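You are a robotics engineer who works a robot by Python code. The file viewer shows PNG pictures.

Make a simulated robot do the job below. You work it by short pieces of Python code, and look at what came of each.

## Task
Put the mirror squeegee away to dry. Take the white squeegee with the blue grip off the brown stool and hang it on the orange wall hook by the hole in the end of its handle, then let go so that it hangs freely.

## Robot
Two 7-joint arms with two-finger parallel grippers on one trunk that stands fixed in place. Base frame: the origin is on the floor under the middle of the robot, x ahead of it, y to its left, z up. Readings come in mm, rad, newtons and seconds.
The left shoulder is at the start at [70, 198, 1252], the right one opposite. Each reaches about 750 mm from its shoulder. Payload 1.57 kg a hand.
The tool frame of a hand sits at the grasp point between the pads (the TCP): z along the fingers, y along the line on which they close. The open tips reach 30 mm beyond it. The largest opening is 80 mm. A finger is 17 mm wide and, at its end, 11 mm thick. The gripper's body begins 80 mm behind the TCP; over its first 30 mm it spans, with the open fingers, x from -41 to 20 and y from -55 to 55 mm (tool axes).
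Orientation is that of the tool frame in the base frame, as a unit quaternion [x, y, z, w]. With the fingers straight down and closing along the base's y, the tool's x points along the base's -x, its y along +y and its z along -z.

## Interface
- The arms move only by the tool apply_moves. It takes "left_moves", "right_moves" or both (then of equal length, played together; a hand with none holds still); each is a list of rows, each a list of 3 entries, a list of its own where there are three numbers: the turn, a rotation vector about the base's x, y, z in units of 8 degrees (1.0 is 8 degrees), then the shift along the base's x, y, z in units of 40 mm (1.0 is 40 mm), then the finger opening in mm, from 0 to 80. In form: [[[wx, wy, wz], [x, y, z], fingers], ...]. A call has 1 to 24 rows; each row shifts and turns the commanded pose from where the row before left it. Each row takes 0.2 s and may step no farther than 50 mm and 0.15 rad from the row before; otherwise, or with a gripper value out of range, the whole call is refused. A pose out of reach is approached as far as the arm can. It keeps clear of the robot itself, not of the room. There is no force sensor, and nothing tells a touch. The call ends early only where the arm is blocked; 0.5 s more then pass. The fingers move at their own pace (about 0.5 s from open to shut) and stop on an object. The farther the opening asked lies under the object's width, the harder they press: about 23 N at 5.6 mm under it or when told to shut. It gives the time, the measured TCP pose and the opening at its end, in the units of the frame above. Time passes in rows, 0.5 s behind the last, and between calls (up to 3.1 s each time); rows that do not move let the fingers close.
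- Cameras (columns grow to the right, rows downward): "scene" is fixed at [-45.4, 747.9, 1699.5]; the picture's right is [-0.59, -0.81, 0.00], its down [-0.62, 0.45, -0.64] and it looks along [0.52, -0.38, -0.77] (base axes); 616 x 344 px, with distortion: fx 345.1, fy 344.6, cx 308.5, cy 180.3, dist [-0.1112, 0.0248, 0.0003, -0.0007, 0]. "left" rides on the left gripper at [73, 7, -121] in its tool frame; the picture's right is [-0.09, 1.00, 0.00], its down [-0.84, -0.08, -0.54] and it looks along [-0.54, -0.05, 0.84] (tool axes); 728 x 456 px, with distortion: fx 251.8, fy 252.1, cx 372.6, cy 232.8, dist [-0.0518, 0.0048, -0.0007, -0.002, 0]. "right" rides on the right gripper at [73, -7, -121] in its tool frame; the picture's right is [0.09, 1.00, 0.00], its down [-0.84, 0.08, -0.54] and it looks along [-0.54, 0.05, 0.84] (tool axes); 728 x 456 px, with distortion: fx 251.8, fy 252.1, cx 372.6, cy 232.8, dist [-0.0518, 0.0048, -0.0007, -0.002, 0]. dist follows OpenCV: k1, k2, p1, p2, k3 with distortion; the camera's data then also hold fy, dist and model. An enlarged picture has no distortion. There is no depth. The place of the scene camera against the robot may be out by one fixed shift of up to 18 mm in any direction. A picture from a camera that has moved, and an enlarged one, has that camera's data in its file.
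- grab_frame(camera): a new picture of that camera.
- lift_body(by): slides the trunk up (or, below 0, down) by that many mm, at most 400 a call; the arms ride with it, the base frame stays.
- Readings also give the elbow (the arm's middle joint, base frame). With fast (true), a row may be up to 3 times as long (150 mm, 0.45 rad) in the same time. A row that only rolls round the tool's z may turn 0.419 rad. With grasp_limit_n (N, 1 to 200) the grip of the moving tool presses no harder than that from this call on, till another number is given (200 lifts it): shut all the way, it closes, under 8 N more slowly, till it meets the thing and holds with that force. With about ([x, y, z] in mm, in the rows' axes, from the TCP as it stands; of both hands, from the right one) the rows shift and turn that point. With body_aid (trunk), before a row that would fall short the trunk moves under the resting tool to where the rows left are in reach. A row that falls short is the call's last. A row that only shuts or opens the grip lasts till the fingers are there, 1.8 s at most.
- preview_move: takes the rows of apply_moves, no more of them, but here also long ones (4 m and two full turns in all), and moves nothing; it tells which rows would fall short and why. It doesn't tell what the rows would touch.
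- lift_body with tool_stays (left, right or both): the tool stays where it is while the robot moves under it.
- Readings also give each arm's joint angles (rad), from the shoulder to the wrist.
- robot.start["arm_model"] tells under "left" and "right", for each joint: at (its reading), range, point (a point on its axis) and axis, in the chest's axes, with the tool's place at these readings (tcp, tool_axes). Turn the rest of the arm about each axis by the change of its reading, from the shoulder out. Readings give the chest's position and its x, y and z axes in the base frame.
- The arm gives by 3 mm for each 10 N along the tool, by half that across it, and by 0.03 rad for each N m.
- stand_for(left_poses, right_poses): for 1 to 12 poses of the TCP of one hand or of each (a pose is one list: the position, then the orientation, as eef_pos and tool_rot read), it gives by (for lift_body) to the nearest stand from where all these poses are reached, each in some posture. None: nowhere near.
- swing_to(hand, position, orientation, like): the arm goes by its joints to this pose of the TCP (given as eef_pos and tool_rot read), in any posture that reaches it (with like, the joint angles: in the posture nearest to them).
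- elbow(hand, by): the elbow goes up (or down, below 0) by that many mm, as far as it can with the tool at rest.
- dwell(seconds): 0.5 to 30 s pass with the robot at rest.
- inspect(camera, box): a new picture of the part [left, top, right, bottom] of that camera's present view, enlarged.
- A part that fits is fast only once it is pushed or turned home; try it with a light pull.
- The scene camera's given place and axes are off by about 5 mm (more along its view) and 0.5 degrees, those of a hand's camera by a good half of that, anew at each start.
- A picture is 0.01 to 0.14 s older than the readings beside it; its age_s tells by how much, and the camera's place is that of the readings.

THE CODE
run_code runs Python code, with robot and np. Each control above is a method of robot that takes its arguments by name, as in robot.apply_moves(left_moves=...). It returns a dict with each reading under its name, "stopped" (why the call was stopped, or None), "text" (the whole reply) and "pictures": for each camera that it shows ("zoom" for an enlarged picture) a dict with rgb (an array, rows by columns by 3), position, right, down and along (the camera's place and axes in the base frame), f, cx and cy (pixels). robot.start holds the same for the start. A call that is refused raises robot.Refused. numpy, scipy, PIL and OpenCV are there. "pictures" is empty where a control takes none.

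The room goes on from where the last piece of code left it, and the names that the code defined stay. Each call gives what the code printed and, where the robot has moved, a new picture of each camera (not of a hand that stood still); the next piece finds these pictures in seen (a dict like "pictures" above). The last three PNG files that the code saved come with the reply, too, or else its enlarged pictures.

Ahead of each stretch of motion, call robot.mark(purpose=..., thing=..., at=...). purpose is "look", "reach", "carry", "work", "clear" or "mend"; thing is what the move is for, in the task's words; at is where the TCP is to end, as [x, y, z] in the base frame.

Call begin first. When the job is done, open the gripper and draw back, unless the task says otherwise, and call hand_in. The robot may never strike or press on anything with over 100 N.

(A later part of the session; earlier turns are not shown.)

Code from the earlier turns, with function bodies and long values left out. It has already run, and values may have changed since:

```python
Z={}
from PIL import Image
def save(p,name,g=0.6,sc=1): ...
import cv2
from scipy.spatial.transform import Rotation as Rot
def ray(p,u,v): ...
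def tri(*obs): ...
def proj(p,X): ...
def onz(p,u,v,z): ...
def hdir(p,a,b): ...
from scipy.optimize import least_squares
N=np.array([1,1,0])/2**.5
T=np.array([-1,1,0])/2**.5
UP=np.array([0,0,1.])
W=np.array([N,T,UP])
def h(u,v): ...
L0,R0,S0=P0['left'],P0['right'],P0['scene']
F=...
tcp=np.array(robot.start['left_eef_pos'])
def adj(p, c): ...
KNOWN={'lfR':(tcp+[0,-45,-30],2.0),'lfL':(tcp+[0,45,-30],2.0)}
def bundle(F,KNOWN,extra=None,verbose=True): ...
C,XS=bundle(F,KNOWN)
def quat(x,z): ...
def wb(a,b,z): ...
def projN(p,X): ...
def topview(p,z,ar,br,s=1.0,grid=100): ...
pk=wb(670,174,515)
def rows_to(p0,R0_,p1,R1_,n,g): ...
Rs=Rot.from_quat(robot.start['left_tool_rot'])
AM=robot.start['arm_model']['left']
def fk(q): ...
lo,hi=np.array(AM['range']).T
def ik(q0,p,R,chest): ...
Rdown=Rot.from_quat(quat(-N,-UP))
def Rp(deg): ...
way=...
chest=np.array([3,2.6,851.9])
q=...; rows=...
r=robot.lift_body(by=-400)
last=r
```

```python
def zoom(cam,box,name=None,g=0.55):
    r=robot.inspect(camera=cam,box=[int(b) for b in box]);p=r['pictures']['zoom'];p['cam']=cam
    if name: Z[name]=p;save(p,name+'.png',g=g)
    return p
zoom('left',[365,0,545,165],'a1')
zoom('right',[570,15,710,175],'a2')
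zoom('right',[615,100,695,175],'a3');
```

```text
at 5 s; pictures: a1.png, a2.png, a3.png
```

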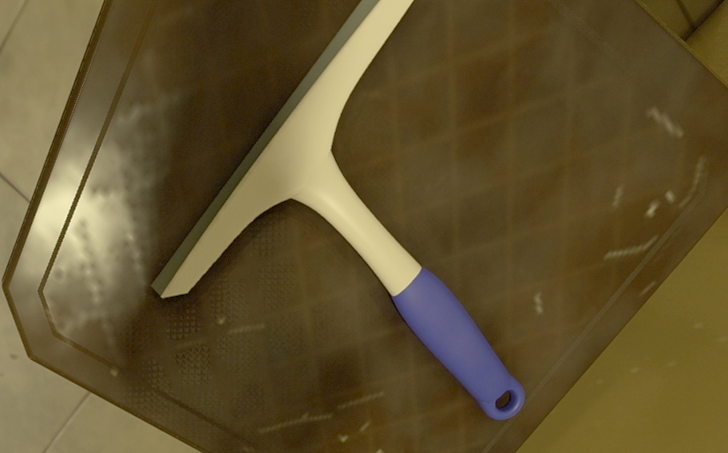

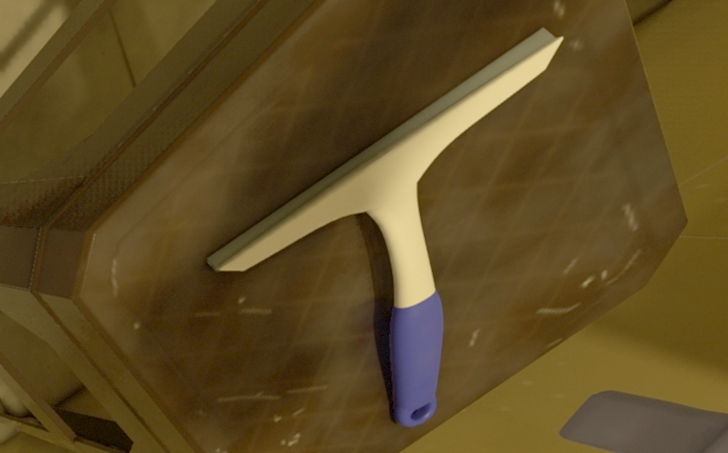

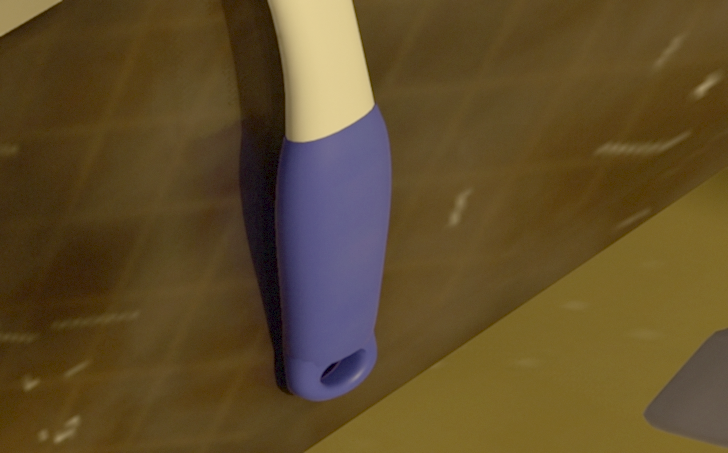

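```python
F['hole']=[(Z['ql2'],446,326),(Z['qr'],418,390),(Z['qs'],125,186),(Z['a1'],506,402),(Z['a3'],344,369)]
F['tipA']+=[(Z['a1'],162,298),(Z['a2'],216,271)]
F['tipB']+=[(Z['a2'],563,37)]
F['rubA']=[(Z['ql'],219,262),(Z['qr'],202,250),(Z['a1'],151,286),(Z['a2'],207,259),(Z['qs'],414,115)]
F['neckL']=[(Z['ql'],328,177),(Z['qr'],360,182),(Z['a1'],331,150),(Z['a2'],417,182)]
F['scr1']=[(Z['ql2'],484,170),(Z['qr'],454,321),(Z['a1'],538,302),(Z['a3'],460,207)]
F['scr2']=[(Z['ql2'],633,26),(Z['qr'],541,268),(Z['a1'],653,208),(Z['a3'],705,85)]
F['stool2']+=[(Z['a1'],31,358),(Z['a2'],78,300)]
F['bwL']=[(Z['ql2'],288,112),(Z['a1'],422,267)]
C,XS=bundle({k:v for k,v in F.items() if k not in('bwL',)},KNOWN)
Image.fromarray(np.hstack([topview(Z[k],492,(500,790),(100,250),s=3,grid=50) for k in ('a1','a2','ql')])).save('top.png')
```

```text
cost 15.544496775582054
scene [7.6 2.4 6.4] [-0.14, 0.19, -0.08]
left [-1.2  3.6 -0.6] [0.32, 0.3, 0.2]
right [ 1.6 -0.4  0.3] [-0.11, 0.35, 0.16]
hole [401.2 652.8 505.5] wall [745.2 177.9 505.5] sd [1.9 2.7 2.4] [1.9, 0.5, 1.7, 0.5, 0.5]
bw [323.2 574.5 516.1] wall [634.7 177.7 516.1] sd [2.  2.6 4. ] [0.7, 1.1, 0.5]
tipA [319.1 428.6 501.4] wall [528.7  77.4 501.4] sd [1.7 2.2 2.9] [0.9, 0.4, 0.9, 1.6, 0.4]
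tipB [177.4 568.8 504.7] wall [527.6 276.8 504.7] sd [2. 3. 3.] [1.3, 0.4, 0.7]
stool2 [347.2 339.6 491.5] wall [485.7  -5.4 491.5] sd [1.7 2.  3.3] [3.1, 2.1, 1.0, 2.2, 2.1]
htip [ 435.3  706.3 1129.7] wall [ 807.2  191.7 1129.7] sd [2.3 2.8 2.4] [0.3, 0.2]
hknob [ 453.1  724.2 1153.8] wall [ 832.5  191.7 1153.8] sd [2.4 3.  2.3] [0.8, 0.5]
hbend [ 459.2  730.2 1124.4] wall [ 841.   191.6 1124.4] sd [2.4 3.  2.4] [2.0, 1.3]
hbend2 [ 440.4  711.3 1122.8] wall [ 814.4  191.5 1122.8] sd [2.3 2.8 2.4] [1.5, 1.0]
brush [ 324.9 -842.   360.1] wall [-365.6 -825.1  360.1] sd [ 4.9 23.5 23. ] [0.0, 0.0]
base1 [ 212.7 -193.3  222.7] wall [  13.7 -287.   222.7] sd [ 3.8  8.5 18.2] [0.6, 0.8, 0.8]
base2 [214.4 197.3 231.4] wall [291.1 -12.1 231.4] sd [ 3.6  4.5 15.3] [0.9, 1.0, 0.2]
sinkc [387.8 793.8 826.1] wall [835.5 287.1 826.1] sd [3.3 9.2 9.4] [0.2, 0.3]
shelf1 [ 298.7  731.1 1062.5] wall [ 728.2  305.7 1062.5] sd [2.2 4.  3.7] [0.4, 0.8]
shelf2 [ 377.1  811.2 1063.4] wall [ 840.2  306.9 1063.4] sd [2.7 4.7 3.7] [0.4, 0.7]
cist [ 710.9 -407.7  994.5] wall [ 214.3 -791.   994.5] sd [7.  9.4 6.2] [0.1, 0.1]
lfR [ 350.1  366.8 1182.8] wall [ 507.    11.8 1182.8] sd [1.7 1.6 1.7] [0.5]
lfL [ 350.   457.1 1182.5] wall [ 570.7   75.7 1182.5] sd [1.7 1.6 1.8] [0.7]
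rubA [312.9 423.  494.3] wall [520.4  77.8 494.3] sd [1.7 2.1 3. ] [1.0, 0.9, 1.0, 0.7, 1.0]
neckL [255.6 526.1 511.6] wall [552.8 191.3 511.6] sd [1.8 2.5 3.1] [1.1, 0.7, 0.7, 0.5]
scr1 [344.7 666.5 493.1] wall [715.1 227.5 493.1] sd [1.9 2.8 2.5] [0.6, 0.8, 1.0, 0.3]
scr2 [299.8 721.5 492.4] wall [722.2 298.2 492.4] sd [2.  3.  2.5] [1.4, 1.3, 1.9, 0.4]
at 5 s; pictures: top.png
```

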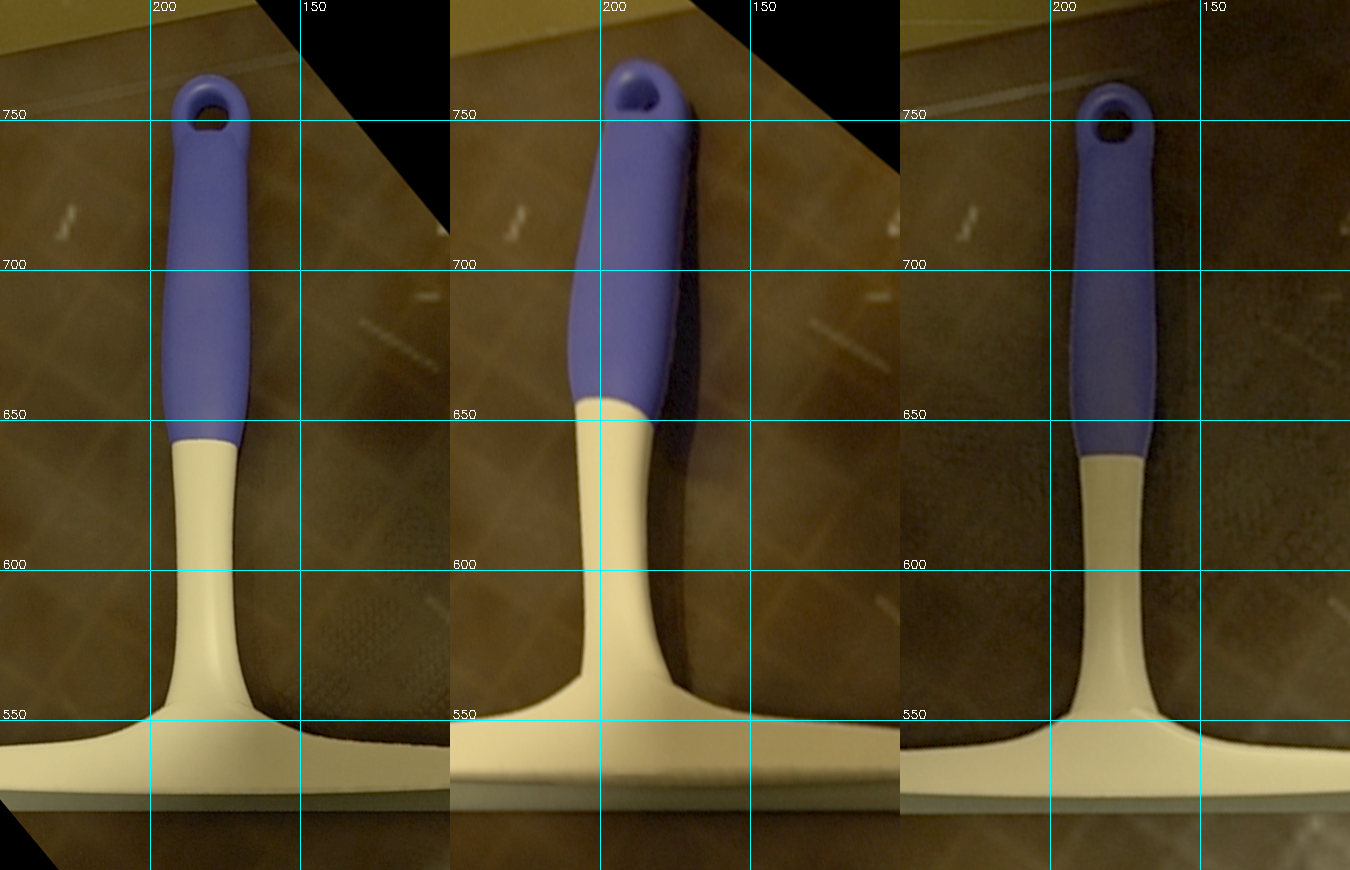

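```python
from scipy.interpolate import PchipInterpolator
def cur(): return np.array(last['left_eef_pos'],float),Rot.from_quat(last['left_tool_rot'])
def plan(ways,n,g0,g1=None,start=None,ease=0.6):
    p0,Ra=start or cur()
    P=np.array([p0]+[w[0] for w in ways]);V=np.array([np.zeros(3)]+[(w[1]*Ra.inv()).as_rotvec() for w in ways])
    d=np.r_[0,np.cumsum(np.hypot(np.linalg.norm(np.diff(P,axis=0),axis=1),250*np.linalg.norm(np.diff(V,axis=0),axis=1)))];d/=d[-1]
    f=PchipInterpolator(d,np.c_[P@W.T,V])
    t=np.linspace(0,1,n+1);s=(1-ease)*t+ease*(3*t**2-2*t**3)
    Y=f(s);PP=Y[:,:3]@W;RR=[Rot.from_rotvec(v)*Ra for v in Y[:,3:]]
    if g1 is None: g1=g0
    rows=[[(np.degrees((RR[i+1]*RR[i].inv()).as_rotvec())/8).tolist(),((PP[i+1]-PP[i])/40).tolist(),float(g1)] for i in range(n)]
    print('max step',max(np.linalg.norm(r[1]) for r in rows)*40,max(np.linalg.norm(r[0]) for r in rows)*8)
    return rows,PP,RR
def go(rows,**k):
    global last
    last=robot.apply_moves(left_moves=rows,**k)
    p,R=cur()
    print('stopped',last['stopped'],'tcp wall',W@p,'gap',last['left_finger_gap'],'elbow',W@np.array(last['left_elbow']),last['left_joint angles'],'chest',last['chest position'])
    print('axes(wall)',np.round((W@R.as_matrix()).T,3).tolist())
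    return last
rows,PP,RR=plan([(wb(645,165,660),Rot.from_rotvec([0,0,np.radians(-4)])*Rdown),(wb(660,177.5,585),Rdown)],11,80,56)
print(robot.preview_move(left_moves=rows)['text'])
robot.mark(purpose='reach',thing='white squeegee with the blue grip',at=wb(660,177.5,526).round(0).tolist())
go(rows);
```

```text
max step 34.57256347216867 6.510700156261023
every row is in reach
stopped None tcp wall [657.4 178.5 584.9] gap 56.0 elbow [380.1 256.1 869.9] [0.422, 1.677, -0.707, 1.438, 1.703, -1.306, 0.579] chest [0.2, 1.0, 852.3]
axes(wall) [[-1.0, -0.002, 0.002], [-0.002, 1.0, 0.005], [-0.002, 0.005, -1.0]]
at 9 s; pictures: scene, left
```

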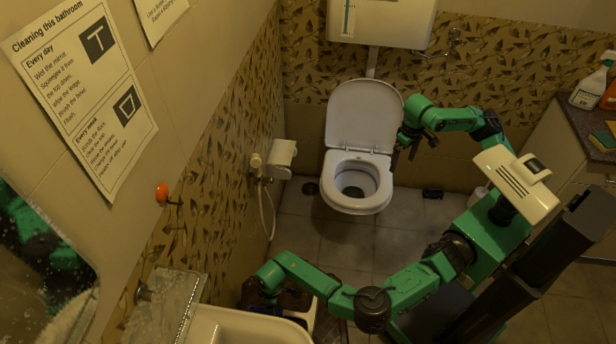

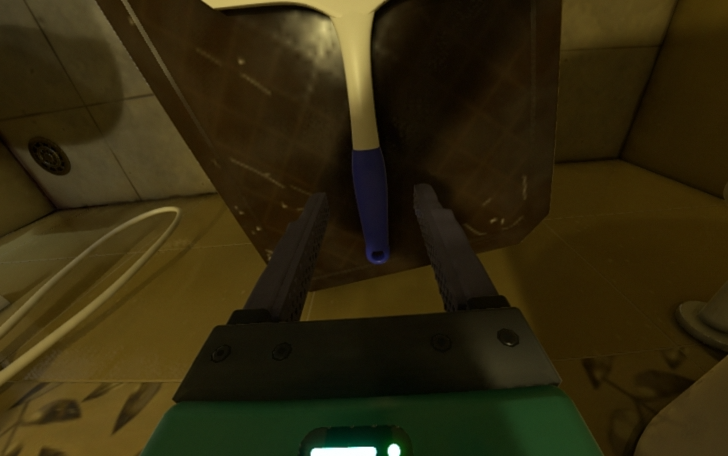

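```python
zoom('left',[290,135,460,275],'b1')
zoom('left',[345,230,410,275],'b2')
zoom('left',[400,120,560,260],'b3');
for k in ('hole','bw','scr1','scr2'):
    print(k,[proj(adj(Z[z],C['left']),XS[k]) for z in ('b1','b2','b3')])
```

```text
hole [array([377. , 399.5]), array([382. , 287.2]), array([ 37.1, 445.7])]
bw [array([340.9,  56.9]), array([ 268.8, -787.9]), array([  2. , 112.2])]
scr1 [array([528. , 285.1]), array([856.1, -71.6]), array([184.1, 334.4])]
scr2 [array([755.1, 284.4]), array([1568.8,  -74. ]), array([405.1, 333.7])]
at 9 s; pictures: b1.png, b2.png, b3.png
```

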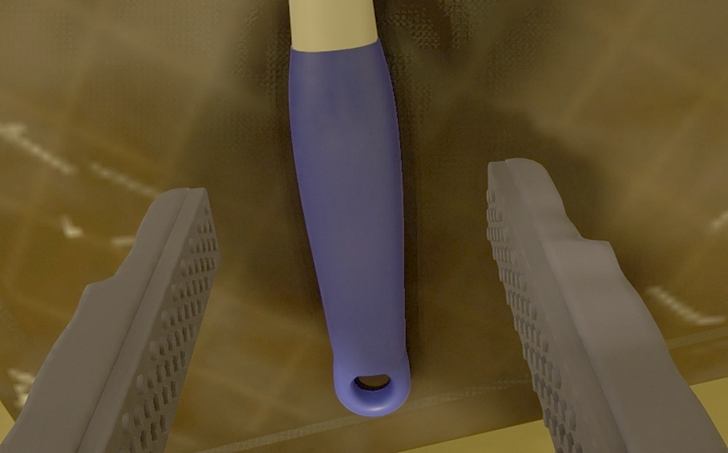

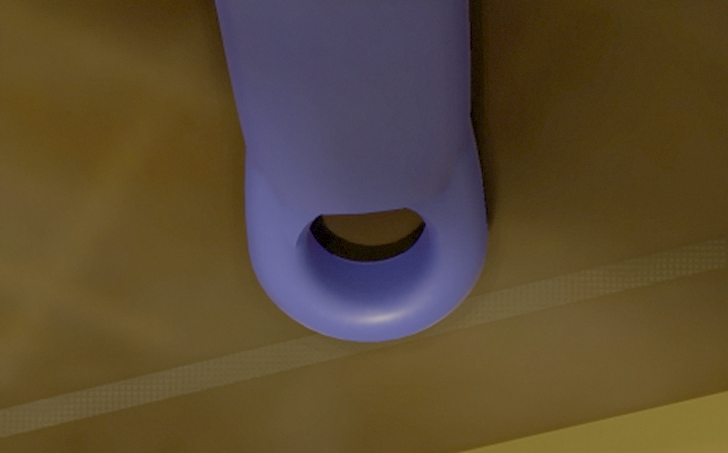

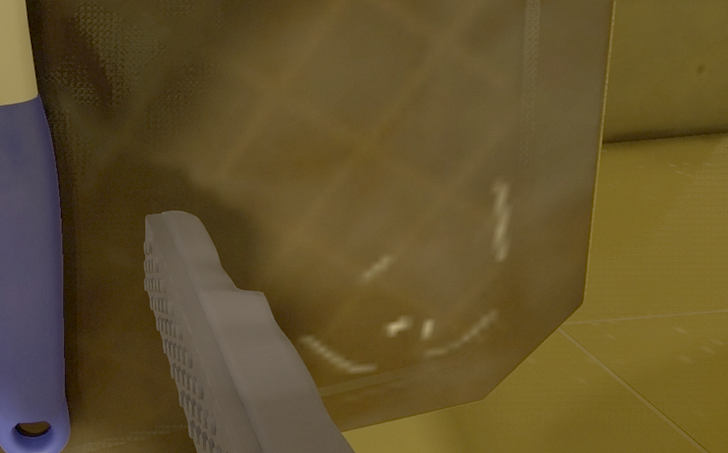

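```python
F.pop('bwL',None)
F['scr2']+=[(Z['b3'],399,326)]
F['hole']+=[(Z['b2'],367,255)]
F['bw']+=[(Z['b1'],335,49),(Z['a1'],408,282)]
F['sc3']=[(Z['b3'],584,300),(Z['a2'],687,223),(Z['ql'],583,150),(Z['qr'],611,217)]
F['sc4']=[(Z['b3'],482,401),(Z['a2'],643,286),(Z['ql'],585,204),(Z['qr'],592,273)]
pb,Rb=cur()
F['ft1']=[(Z['b1'],204,188)];F['ft2']=[(Z['b1'],489,162)]
KNOWN['ft1']=(pb+Rb.apply([7,-28,30]),4.);KNOWN['ft2']=(pb+Rb.apply([7,28,30]),4.)
def extra(Xs):
    a=Rb.inv().apply(Xs['ft1']-pb);b=Rb.inv().apply(Xs['ft2']-pb)
    return np.array([(a[0]-b[0])/.2,(a[1]+b[1])/.4,(a[2]-b[2])/.2,(a[2]-30)/1.5,(b[1]-a[1]-56)/1.0])
C,XS=bundle(F,KNOWN,extra)
print(Rb.inv().apply(XS['ft1']-pb),Rb.inv().apply(XS['ft2']-pb))
Lb=seen['left'];Lb['cam']='left'
Image.fromarray(np.hstack([topview(Z['b1'],507,(610,780),(130,230),s=5,grid=10),topview(Z['a1'],507,(610,780),(130,230),s=5,grid=10),topview(Z['a2'],507,(610,780),(130,230),s=5,grid=10)])).save('top.png')
```

```text
cost 23.629106986937305
scene [7.6 2.2 5.6] [-0.13, 0.16, -0.12]
left [0.1 5.4 0.6] [0.4, 0.22, 0.04]
right [ 1.4 -0.2  2.5] [-0.11, 0.36, 0.08]
hole [401.6 652.5 502.7] wall [745.4 177.4 502.7] sd [1.  1.2 1.8] [1.7, 0.8, 2.5, 2.9, 1.8, 4.5]
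bw [324.1 574.4 513.8] wall [635.3 177.  513.8] sd [1.  1.1 3.2] [1.3, 0.9, 0.4, 0.3, 1.1]
tipA [320.3 428.2 499.4] wall [529.3  76.3 499.4] sd [1.1 1.2 2.7] [1.6, 0.7, 0.9, 2.6, 0.3]
tipB [178.1 567.9 502.7] wall [527.5 275.6 502.7] sd [1.2 2.1 2.8] [0.9, 0.1, 0.6]
stool2 [348.5 339.1 489.8] wall [486.2  -6.7 489.8] sd [1.2 1.2 3.1] [3.8, 2.3, 1.4, 2.9, 1.9]
htip [ 436.5  706.7 1128.9] wall [ 808.3  191.1 1128.9] sd [1.8 2.4 2.2] [0.0, 0.0]
hknob [ 454.3  724.7 1153. ] wall [ 833.7  191.2 1153. ] sd [2.  2.6 2.1] [0.9, 0.6]
hbend [ 460.4  730.6 1123.5] wall [ 842.2  191.1 1123.5] sd [2.  2.6 2.3] [1.8, 1.2]
hbend2 [ 441.7  711.7 1122. ] wall [ 815.6  191.  1122. ] sd [1.8 2.4 2.3] [1.2, 0.8]
brush [ 327.2 -831.6  372.3] wall [-356.7 -819.4  372.3] sd [ 4.6 22.6 21.9] [0.1, 0.1]
base1 [ 214.1 -194.2  224. ] wall [  14.1 -288.7  224. ] sd [ 3.7  8.2 17.8] [0.3, 0.6, 0.6]
base2 [215.3 195.8 229.8] wall [290.7 -13.8 229.8] sd [ 3.3  4.1 15.1] [0.7, 0.8, 0.1]
sinkc [388.8 795.2 822.7] wall [837.2 287.4 822.7] sd [2.8 8.6 9.1] [0.1, 0.1]
shelf1 [ 300.   731.5 1061.5] wall [ 729.4  305.2 1061.5] sd [1.6 3.6 3.6] [0.3, 0.5]
shelf2 [ 378.3  811.8 1062. ] wall [ 841.6  306.6 1062. ] sd [2.2 4.3 3.6] [0.4, 0.7]
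cist [ 711.6 -405.1  996. ] wall [ 216.7 -789.6  996. ] sd [6.7 9.1 6. ] [0.5, 0.4]
lfR [ 350.5  366.9 1183.1] wall [ 507.2   11.6 1183.1] sd [1.6 1.6 1.7] [0.3]
lfL [ 350.3  457.2 1182.7] wall [ 570.9   75.6 1182.7] sd [1.6 1.6 1.7] [0.5]
rubA [314.1 422.6 492.3] wall [520.9  76.7 492.3] sd [1.1 1.1 2.7] [0.6, 1.2, 1.4, 1.1, 0.9]
neckL [256.5 526.1 509.1] wall [553.4 190.6 509.1] sd [1.  1.5 2.8] [0.7, 1.0, 0.5, 0.1]
scr1 [345.4 666.2 491. ] wall [715.3 226.8 491. ] sd [1.  1.7 2.1] [0.6, 1.1, 1.5, 0.5]
scr2 [300.3 721.1 490.1] wall [722.2 297.5 490.1] sd [0.9 1.8 2.1] [1.4, 1.1, 3.8, 0.4, 0.9]
sc3 [257.6 758.5 489.9] wall [718.5 354.2 489.9] sd [1.  2.7 2.8] [1.3, 1.7, 0.6, 1.1]
sc4 [299.4 767.8 489.5] wall [754.7 331.2 489.5] sd [1.  2.8 2.8] [1.0, 0.8, 0.4, 0.7]
ft1 [353.5 565.8 555.5] wall [650.  150.1 555.5] sd [1.  0.8 1.3] [3.7]
ft2 [313.1 606.  555.8] wall [649.9 207.1 555.8] sd [0.8 1.  1.3] [0.3]
[  7.4 -28.6  29.2] [ 7.4 28.4 29.2]
at 9 s; pictures: top.png
```

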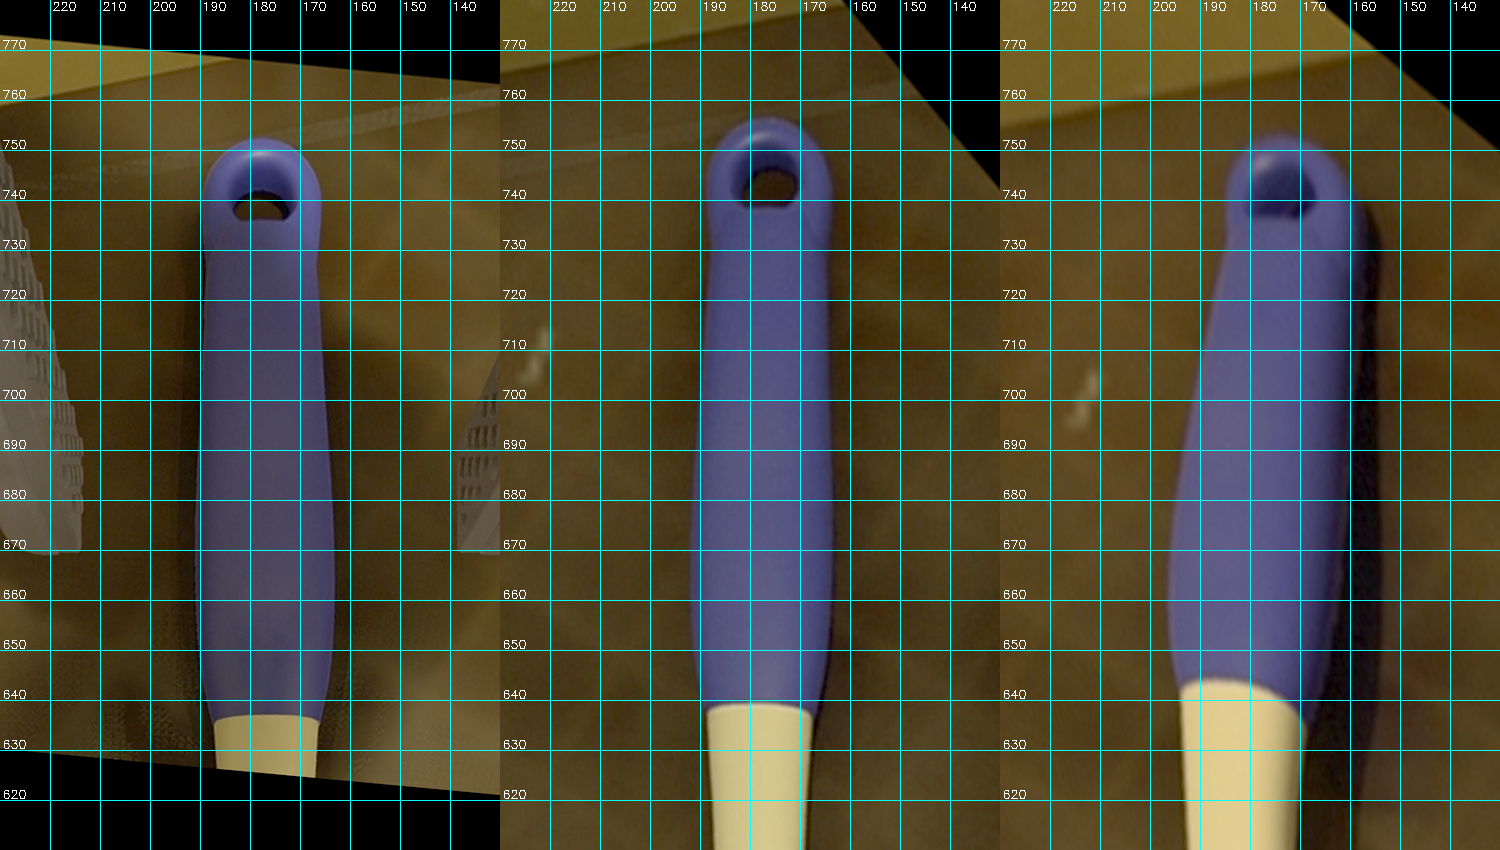

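```python
rows,PP,RR=plan([(wb(663,177,524),Rdown)],5,56,48)
go(rows)
zoom('left',[290,150,460,320],'c1')
zoom('left',[335,255,425,325],'c2');
```

```text
max step 15.759114540195762 0.09030002582742461
stopped None tcp wall [663.3 178.4 524.5] gap 48.0 elbow [386.  245.2 829.8] [0.382, 1.524, -0.73, 1.316, 1.618, -1.218, 0.548] chest [0.3, 1.1, 852.3]
axes(wall) [[-1.0, -0.0, -0.003], [-0.0, 1.0, -0.003], [0.003, -0.003, -1.0]]
at 10 s; pictures: scene, left, c1.png, c2.png
```

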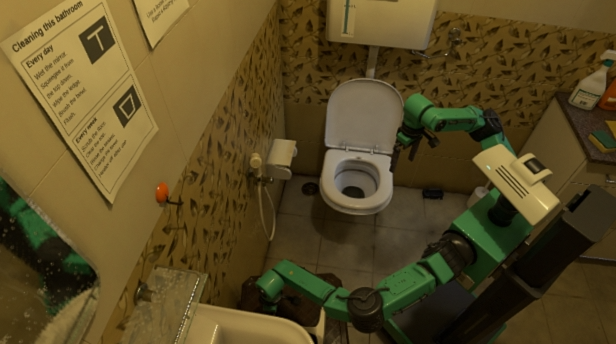

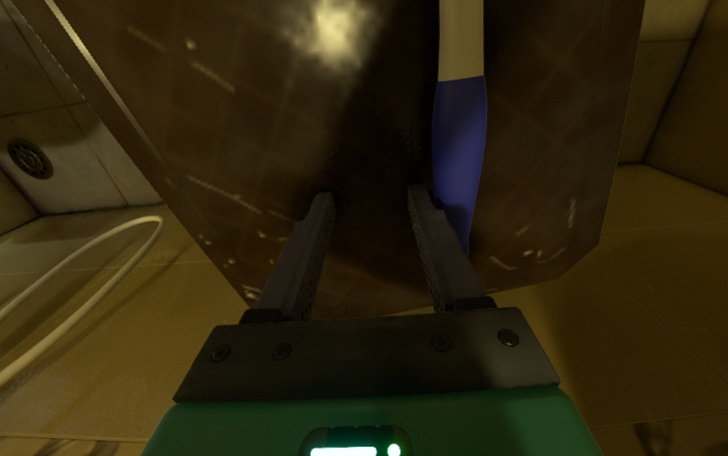

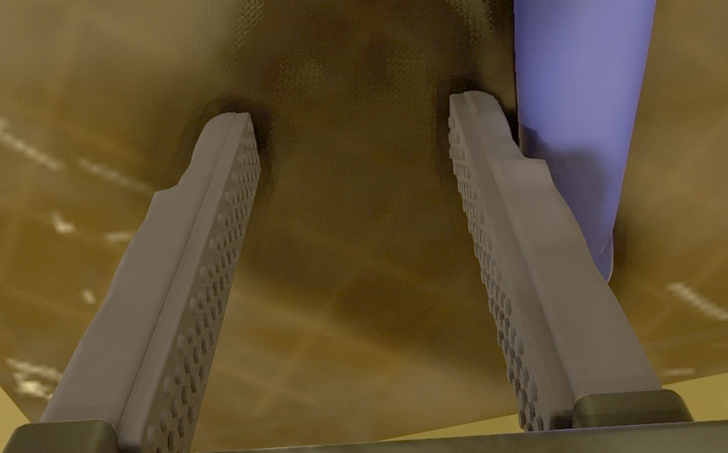

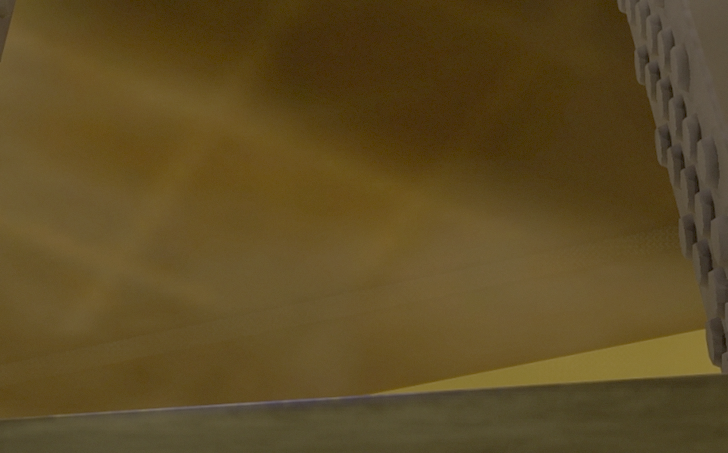

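```python
Lc=robot.grab_frame(camera='left')['pictures']['left'];Lc['cam']='left'
Rc=robot.grab_frame(camera='right')['pictures']['right'];Rc['cam']='right'
zoom('right',[570,0,728,190],'d1')
zoom('scene',[230,250,360,344],'d2')
Image.fromarray(np.hstack([topview(Lb,490,(480,820),(0,380),s=2,grid=50),topview(Lc,490,(480,820),(0,380),s=2,grid=50)])).save('top.png')
```

```text
at 10 s; pictures: d1.png, d2.png, top.png
```

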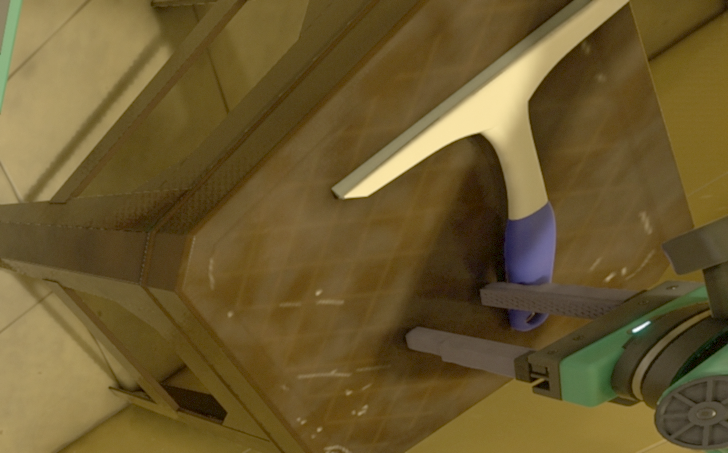

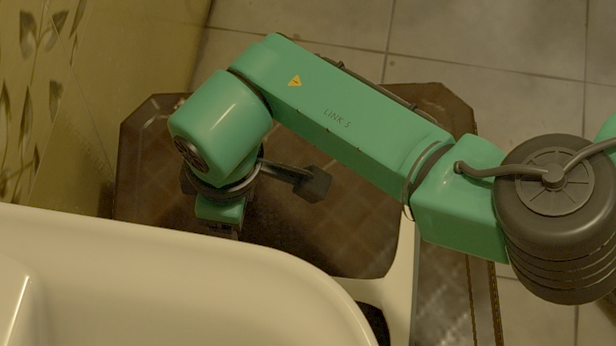

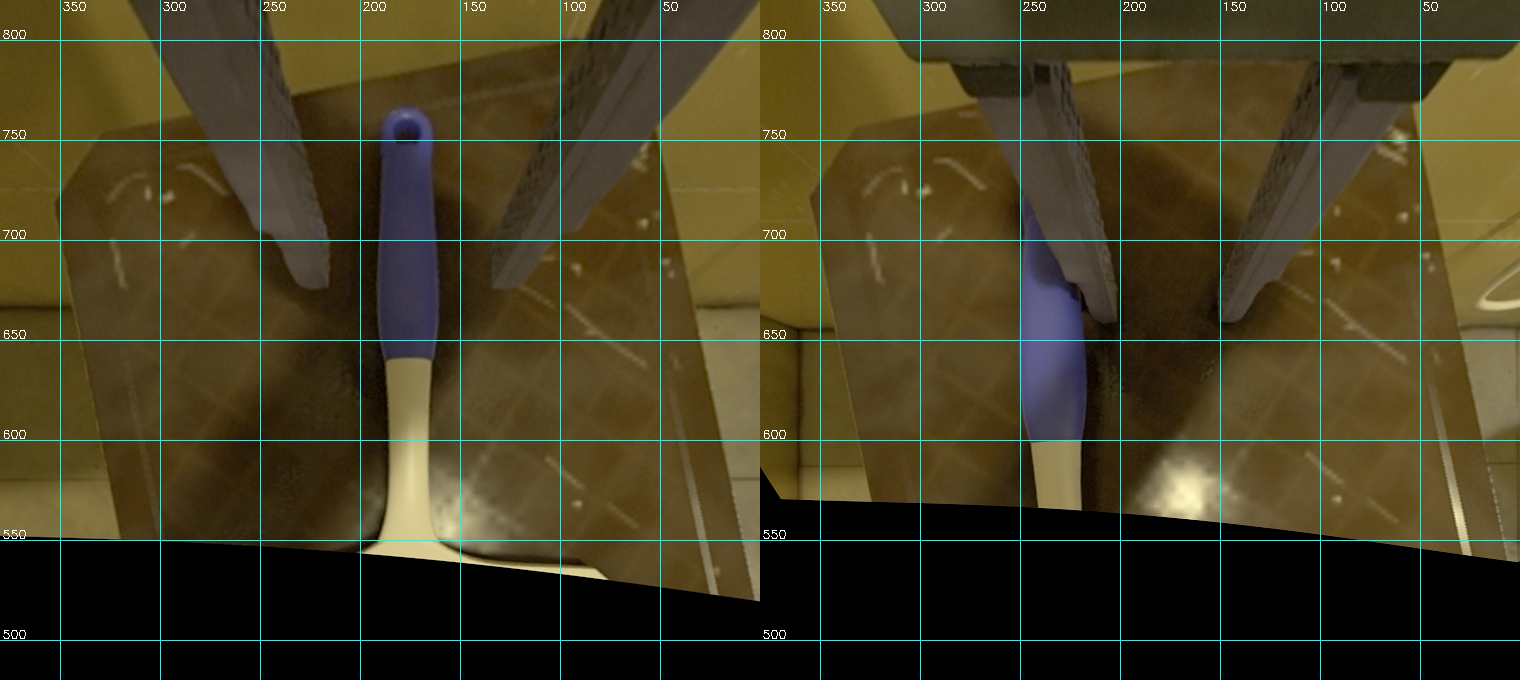

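```python
zoom('left',[400,0,520,150],'d3')
F2={}
Q=lambda p:adj(p,C[p['cam']])
print('tipA',W@onz(Q(Z['d1']),341,198,XS['tipA'][2]),'rubA',W@onz(Q(Z['d1']),331,188,XS['rubA'][2]),'neckL',W@onz(Q(Z['d1']),528,101,XS['neckL'][2]))
print('old',W@XS['tipA'],W@XS['rubA'],W@XS['neckL'])
print('hole',W@onz(Q(Z['d1']),535,319,XS['hole'][2]))
Image.fromarray(np.hstack([topview(Lc,505,(560,740),(170,280),s=5,grid=10),topview(Z['d3'],505,(560,740),(170,280),s=5,grid=10),topview(Z['d1'],505,(560,740),(170,280),s=5,grid=10)])).save('top.png')
q=np.array(last['left_joint angles']);ch=np.array(last['chest position']);CA=np.array(last['chest axes']).T
def fkfull(q):
    M=np.eye(4);pts=[];axs=[]
    for i in range(7):
        ax=np.array(AM['axis'][i]);ax=ax/np.linalg.norm(ax);p=np.array(AM['point'][i])
        pts.append((M@np.r_[p,1])[:3]);axs.append(M[:3,:3]@ax)
        A=np.eye(4);A[:3,:3]=Rot.from_rotvec(ax*(q[i]-AM['at'][i])).as_matrix();A[:3,3]=p-A[:3,:3]@p
        M=M@A
    return np.array(pts)@CA.T+ch,np.array(axs)@CA.T
pts,axs=fkfull(q);print(pts@W.T,np.round(axs@W.T,2).tolist())
im=((Z['d2']['rgb']/255.)**.55*255).astype(np.uint8).copy();im=cv2.resize(im,None,fx=2,fy=2,interpolation=cv2.INTER_CUBIC)
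e1=np.cross(axs[5],UP);e1/=np.linalg.norm(e1);e2=np.cross(axs[5],e1)
for off,col in((0,(255,255,0)),(-30,(255,0,0)),(-40,(0,0,255))):
    for t in np.linspace(0,6.28,60):
        u=proj(Q(Z['d2']),pts[5]+off*axs[5]+33*(np.cos(t)*e1+np.sin(t)*e2))*2
        cv2.circle(im,tuple(int(a) for a in u),1,col,-1)
Image.fromarray(im).save('ov.png')
```

```text
tipA [497.4 118.4 499.4] rubA [488.  118.1 492.3] neckL [515.6 234.2 509.1]
old [529.3  76.3 499.4] [520.9  76.7 492.3] [553.4 190.6 509.1]
hole [710.8 232.3 502.7]
[[141.7  46.  852.5]
 [187.6  91.9 852.5]
 [241.4 143.9 849.2]
 [385.  246.1 832.1]
 [473.1 225.  802.3]
 [658.7 179.1 736.3]
 [658.9 178.9 681.3]] [[-0.71, -0.71, 0.0], [0.66, -0.66, 0.37], [-0.72, -0.69, 0.04], [-0.27, 0.22, -0.94], [-0.8, 0.49, 0.34], [-0.52, -0.85, 0.0], [-0.0, 0.0, 1.0]]
at 10 s; pictures: d3.png, top.png, ov.png
```

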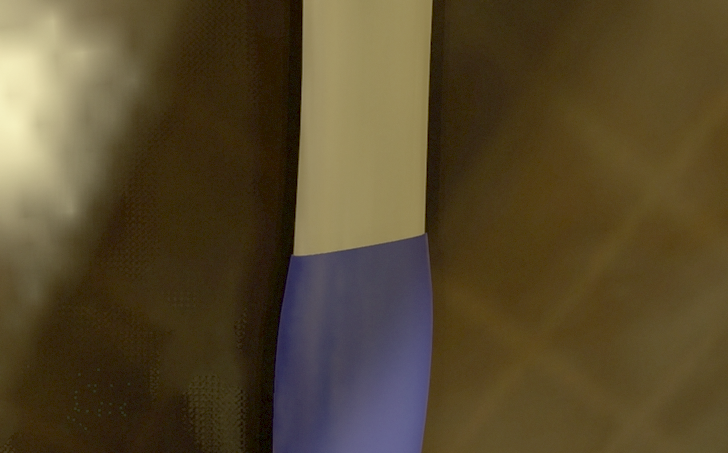

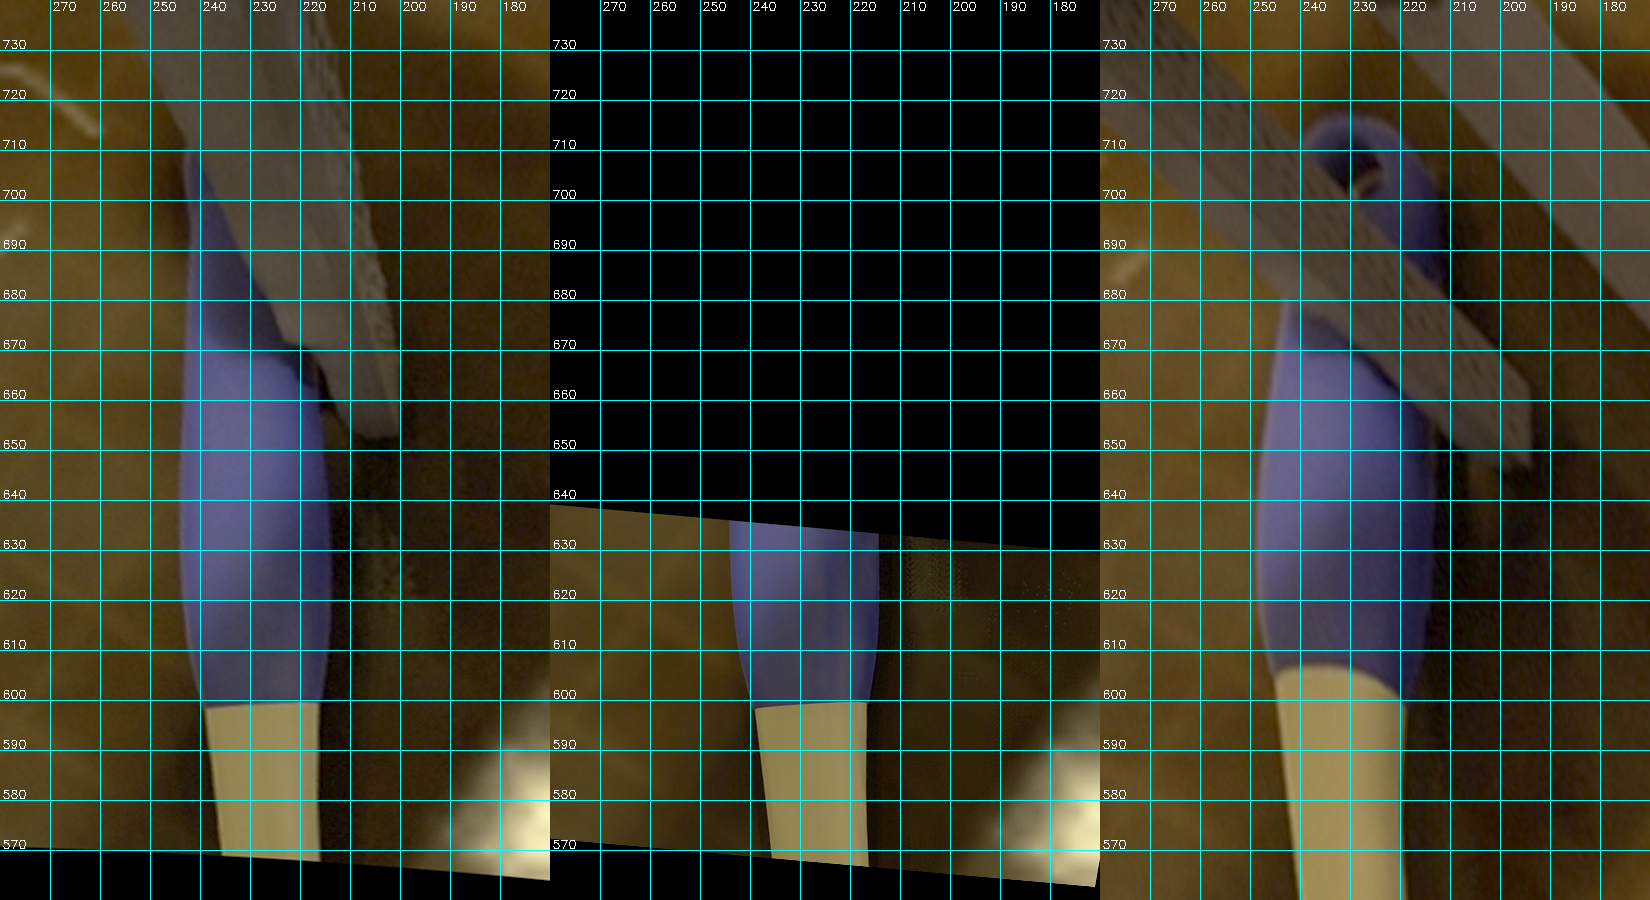

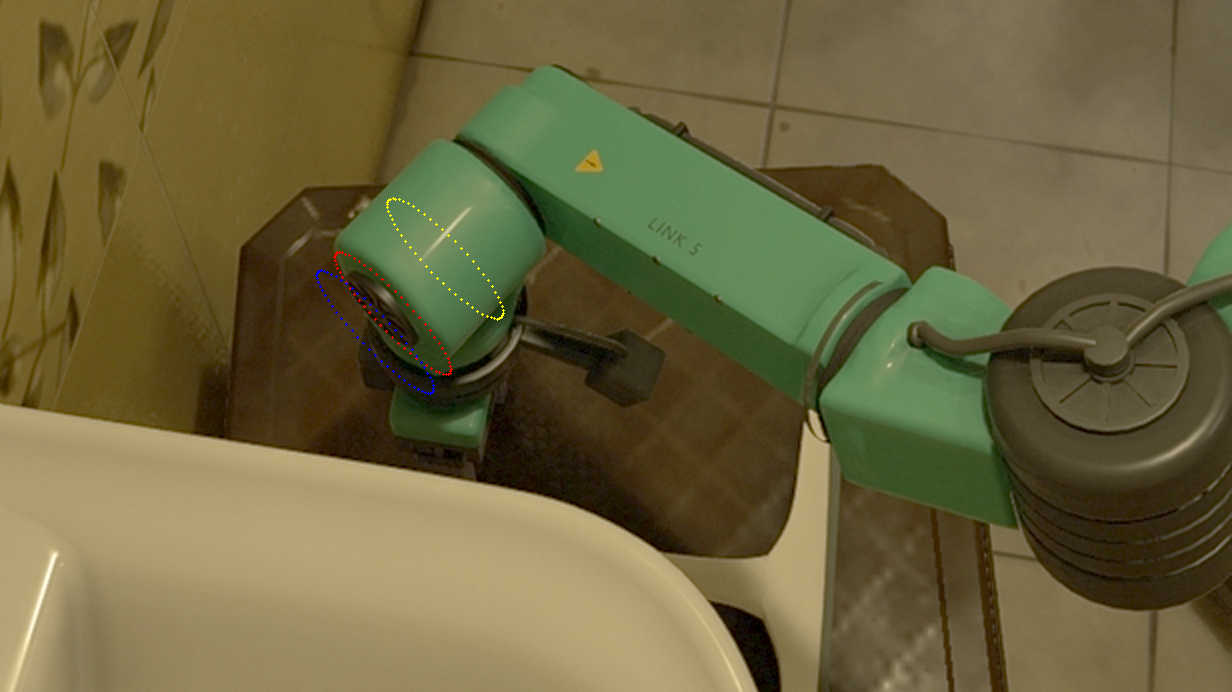

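```python
Rg=Rot.from_rotvec([0,0,np.radians(3.2)])*Rdown
robot.mark(purpose='mend',thing='white squeegee with the blue grip',at=wb(628.5,228.5,524).round(0).tolist())
rows,PP,RR=plan([(wb(662,176,550),Rdown),(wb(648,197,564),Rot.from_rotvec([0,0,np.radians(1.5)])*Rdown),(wb(628.5,227.5,556),Rg)],8,48,52)
for r_ in rows[:3]: r_[2]=48.
print(np.array(PP)@W.T)
print(robot.preview_move(left_moves=rows)['text'])
go(rows)
zoom('left',[290,100,460,300],'e1')
zoom('scene',[230,250,360,344],'e2');
Le=robot.grab_frame(camera='left')['pictures']['left'];Le['cam']='left'
Image.fromarray(np.hstack([topview(Le,505,(560,740),(170,280),s=5,grid=10),topview(Z['e1'],505,(560,740),(170,280),s=5,grid=10)])).save('top.png')
```

```text
max step 16.405012119010173 0.8660439290203196
[[663.3 178.4 524.5]
 [663.2 176.9 532.9]
 [662.6 176.1 544.1]
 [660.6 177.5 553.9]
 [652.9 189.3 562.2]
 [644.9 201.7 563.9]
 [638.  212.4 562.7]
 [632.3 221.5 559.5]
 [628.5 227.5 556. ]]
every row is in reach
stopped None tcp wall [628.8 226.9 555.8] gap 52.2 elbow [365.9 263.7 900. ] [0.351, 1.84, -0.918, 1.508, 1.897, -1.054, 0.525] chest [0.1, 1.1, 852.3]
axes(wall) [[-0.998, -0.055, 0.001], [-0.055, 0.998, 0.003], [-0.001, 0.003, -1.0]]
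at 12 s; pictures: scene, left, e1.png, e2.png, top.png
```

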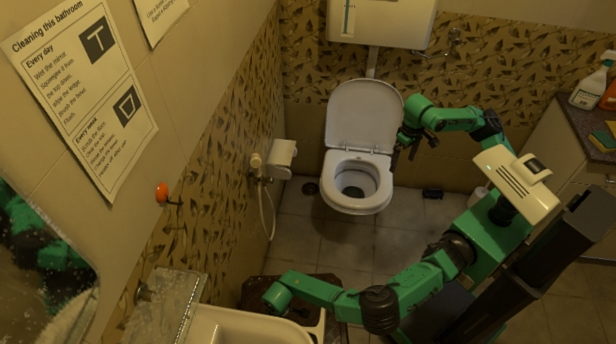

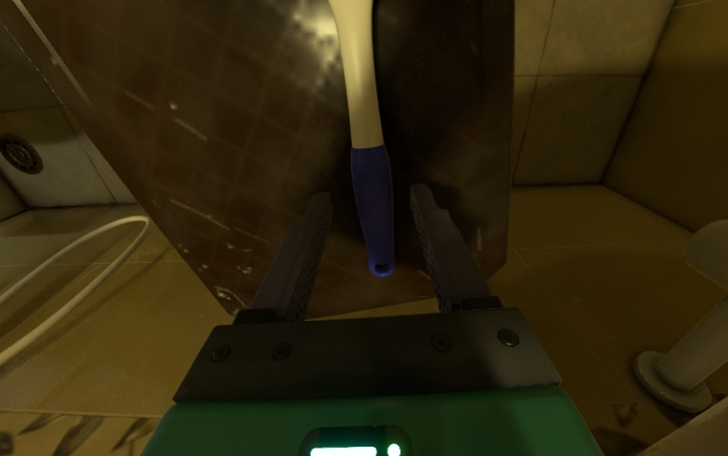

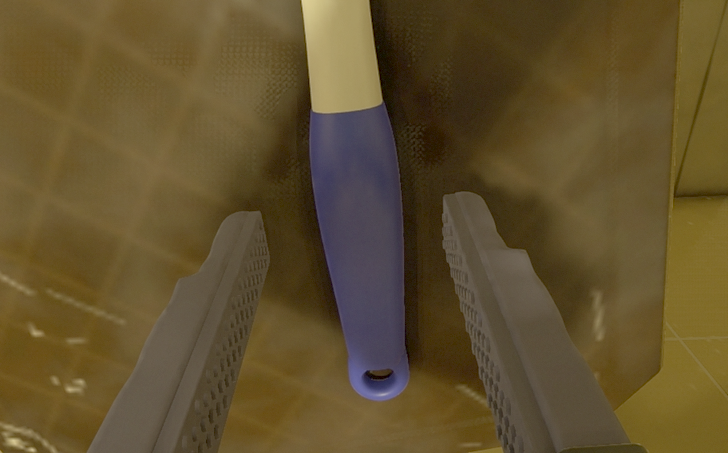

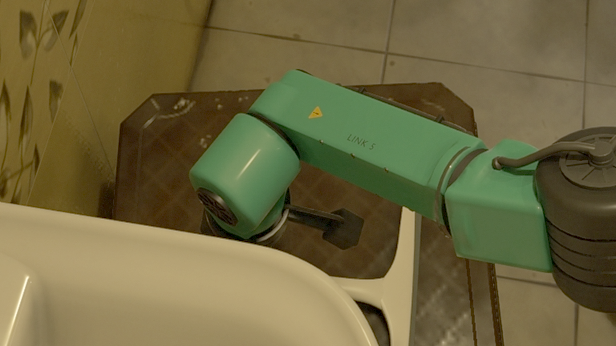

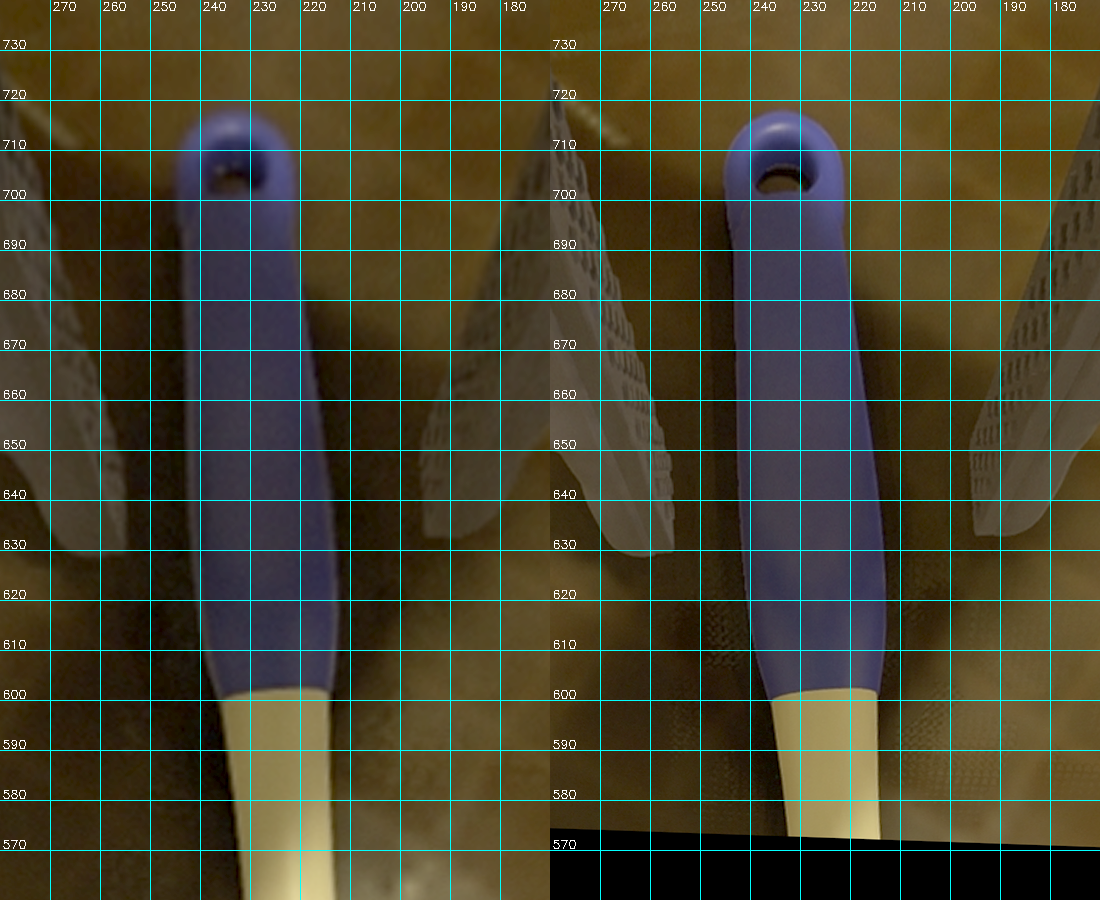

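```python
Rg=Rot.from_rotvec([0,0,np.radians(4.2)])*Rdown
robot.mark(purpose='reach',thing='white squeegee with the blue grip',at=wb(628,227.3,524).round(0).tolist())
rows,PP,RR=plan([(wb(628,227.3,524),Rg)],4,52,46)
go(rows)
zoom('left',[290,130,460,320],'f1')
zoom('left',[335,255,425,325],'f2');
```

```text
max step 9.742797144715563 0.32304705962659486
stopped None tcp wall [628.5 226.1 522.9] gap 46.0 elbow [372.5 262.9 882.7] [0.325, 1.77, -0.944, 1.47, 1.868, -0.997, 0.543] chest [0.2, 1.1, 852.3]
axes(wall) [[-0.997, -0.072, 0.004], [-0.072, 0.997, -0.0], [-0.004, -0.0, -1.0]]
at 14 s; pictures: scene, left, f1.png, f2.png
```

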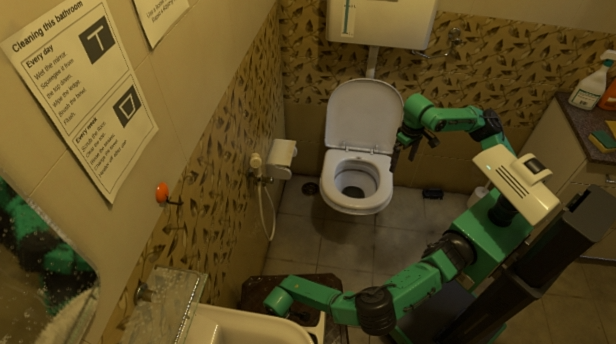

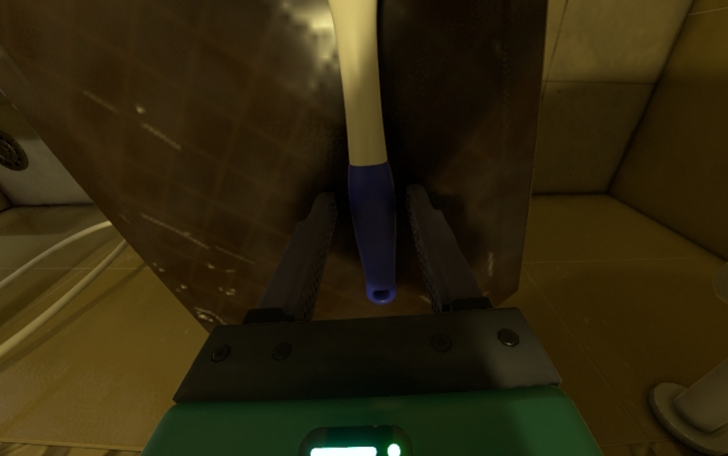

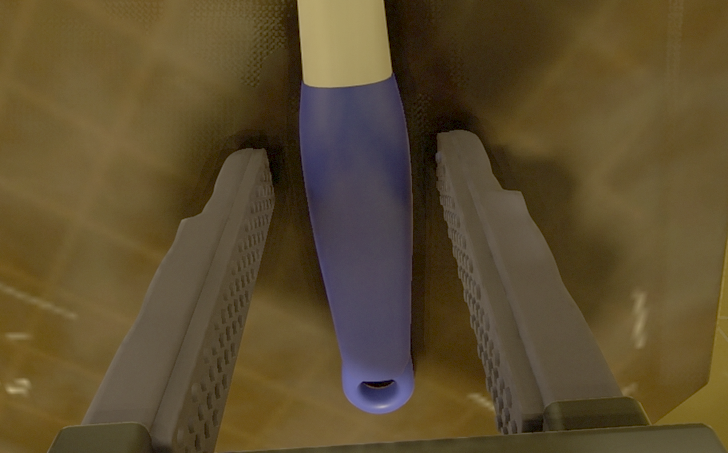

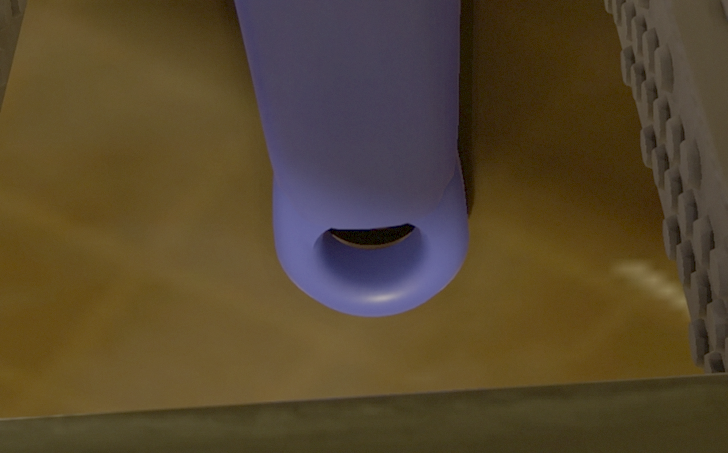

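```python
pf,Rf=cur()
go([[[0,0,0],[0,0,0],0]])
zoom('left',[290,130,460,320],'g1')
zoom('left',[335,255,425,325],'g2')
zoom('right',[620,30,728,160],'g3');
```

```text
stopped None tcp wall [628.1 226.5 522.5] gap 26.1 elbow [370.9 264.5 883.2] [0.325, 1.773, -0.946, 1.475, 1.868, -0.99, 0.545] chest [0.2, 1.2, 852.3]
axes(wall) [[-0.997, -0.072, 0.002], [-0.072, 0.997, 0.001], [-0.002, 0.001, -1.0]]
at 15 s; pictures: scene, left, g1.png, g2.png, g3.png
```

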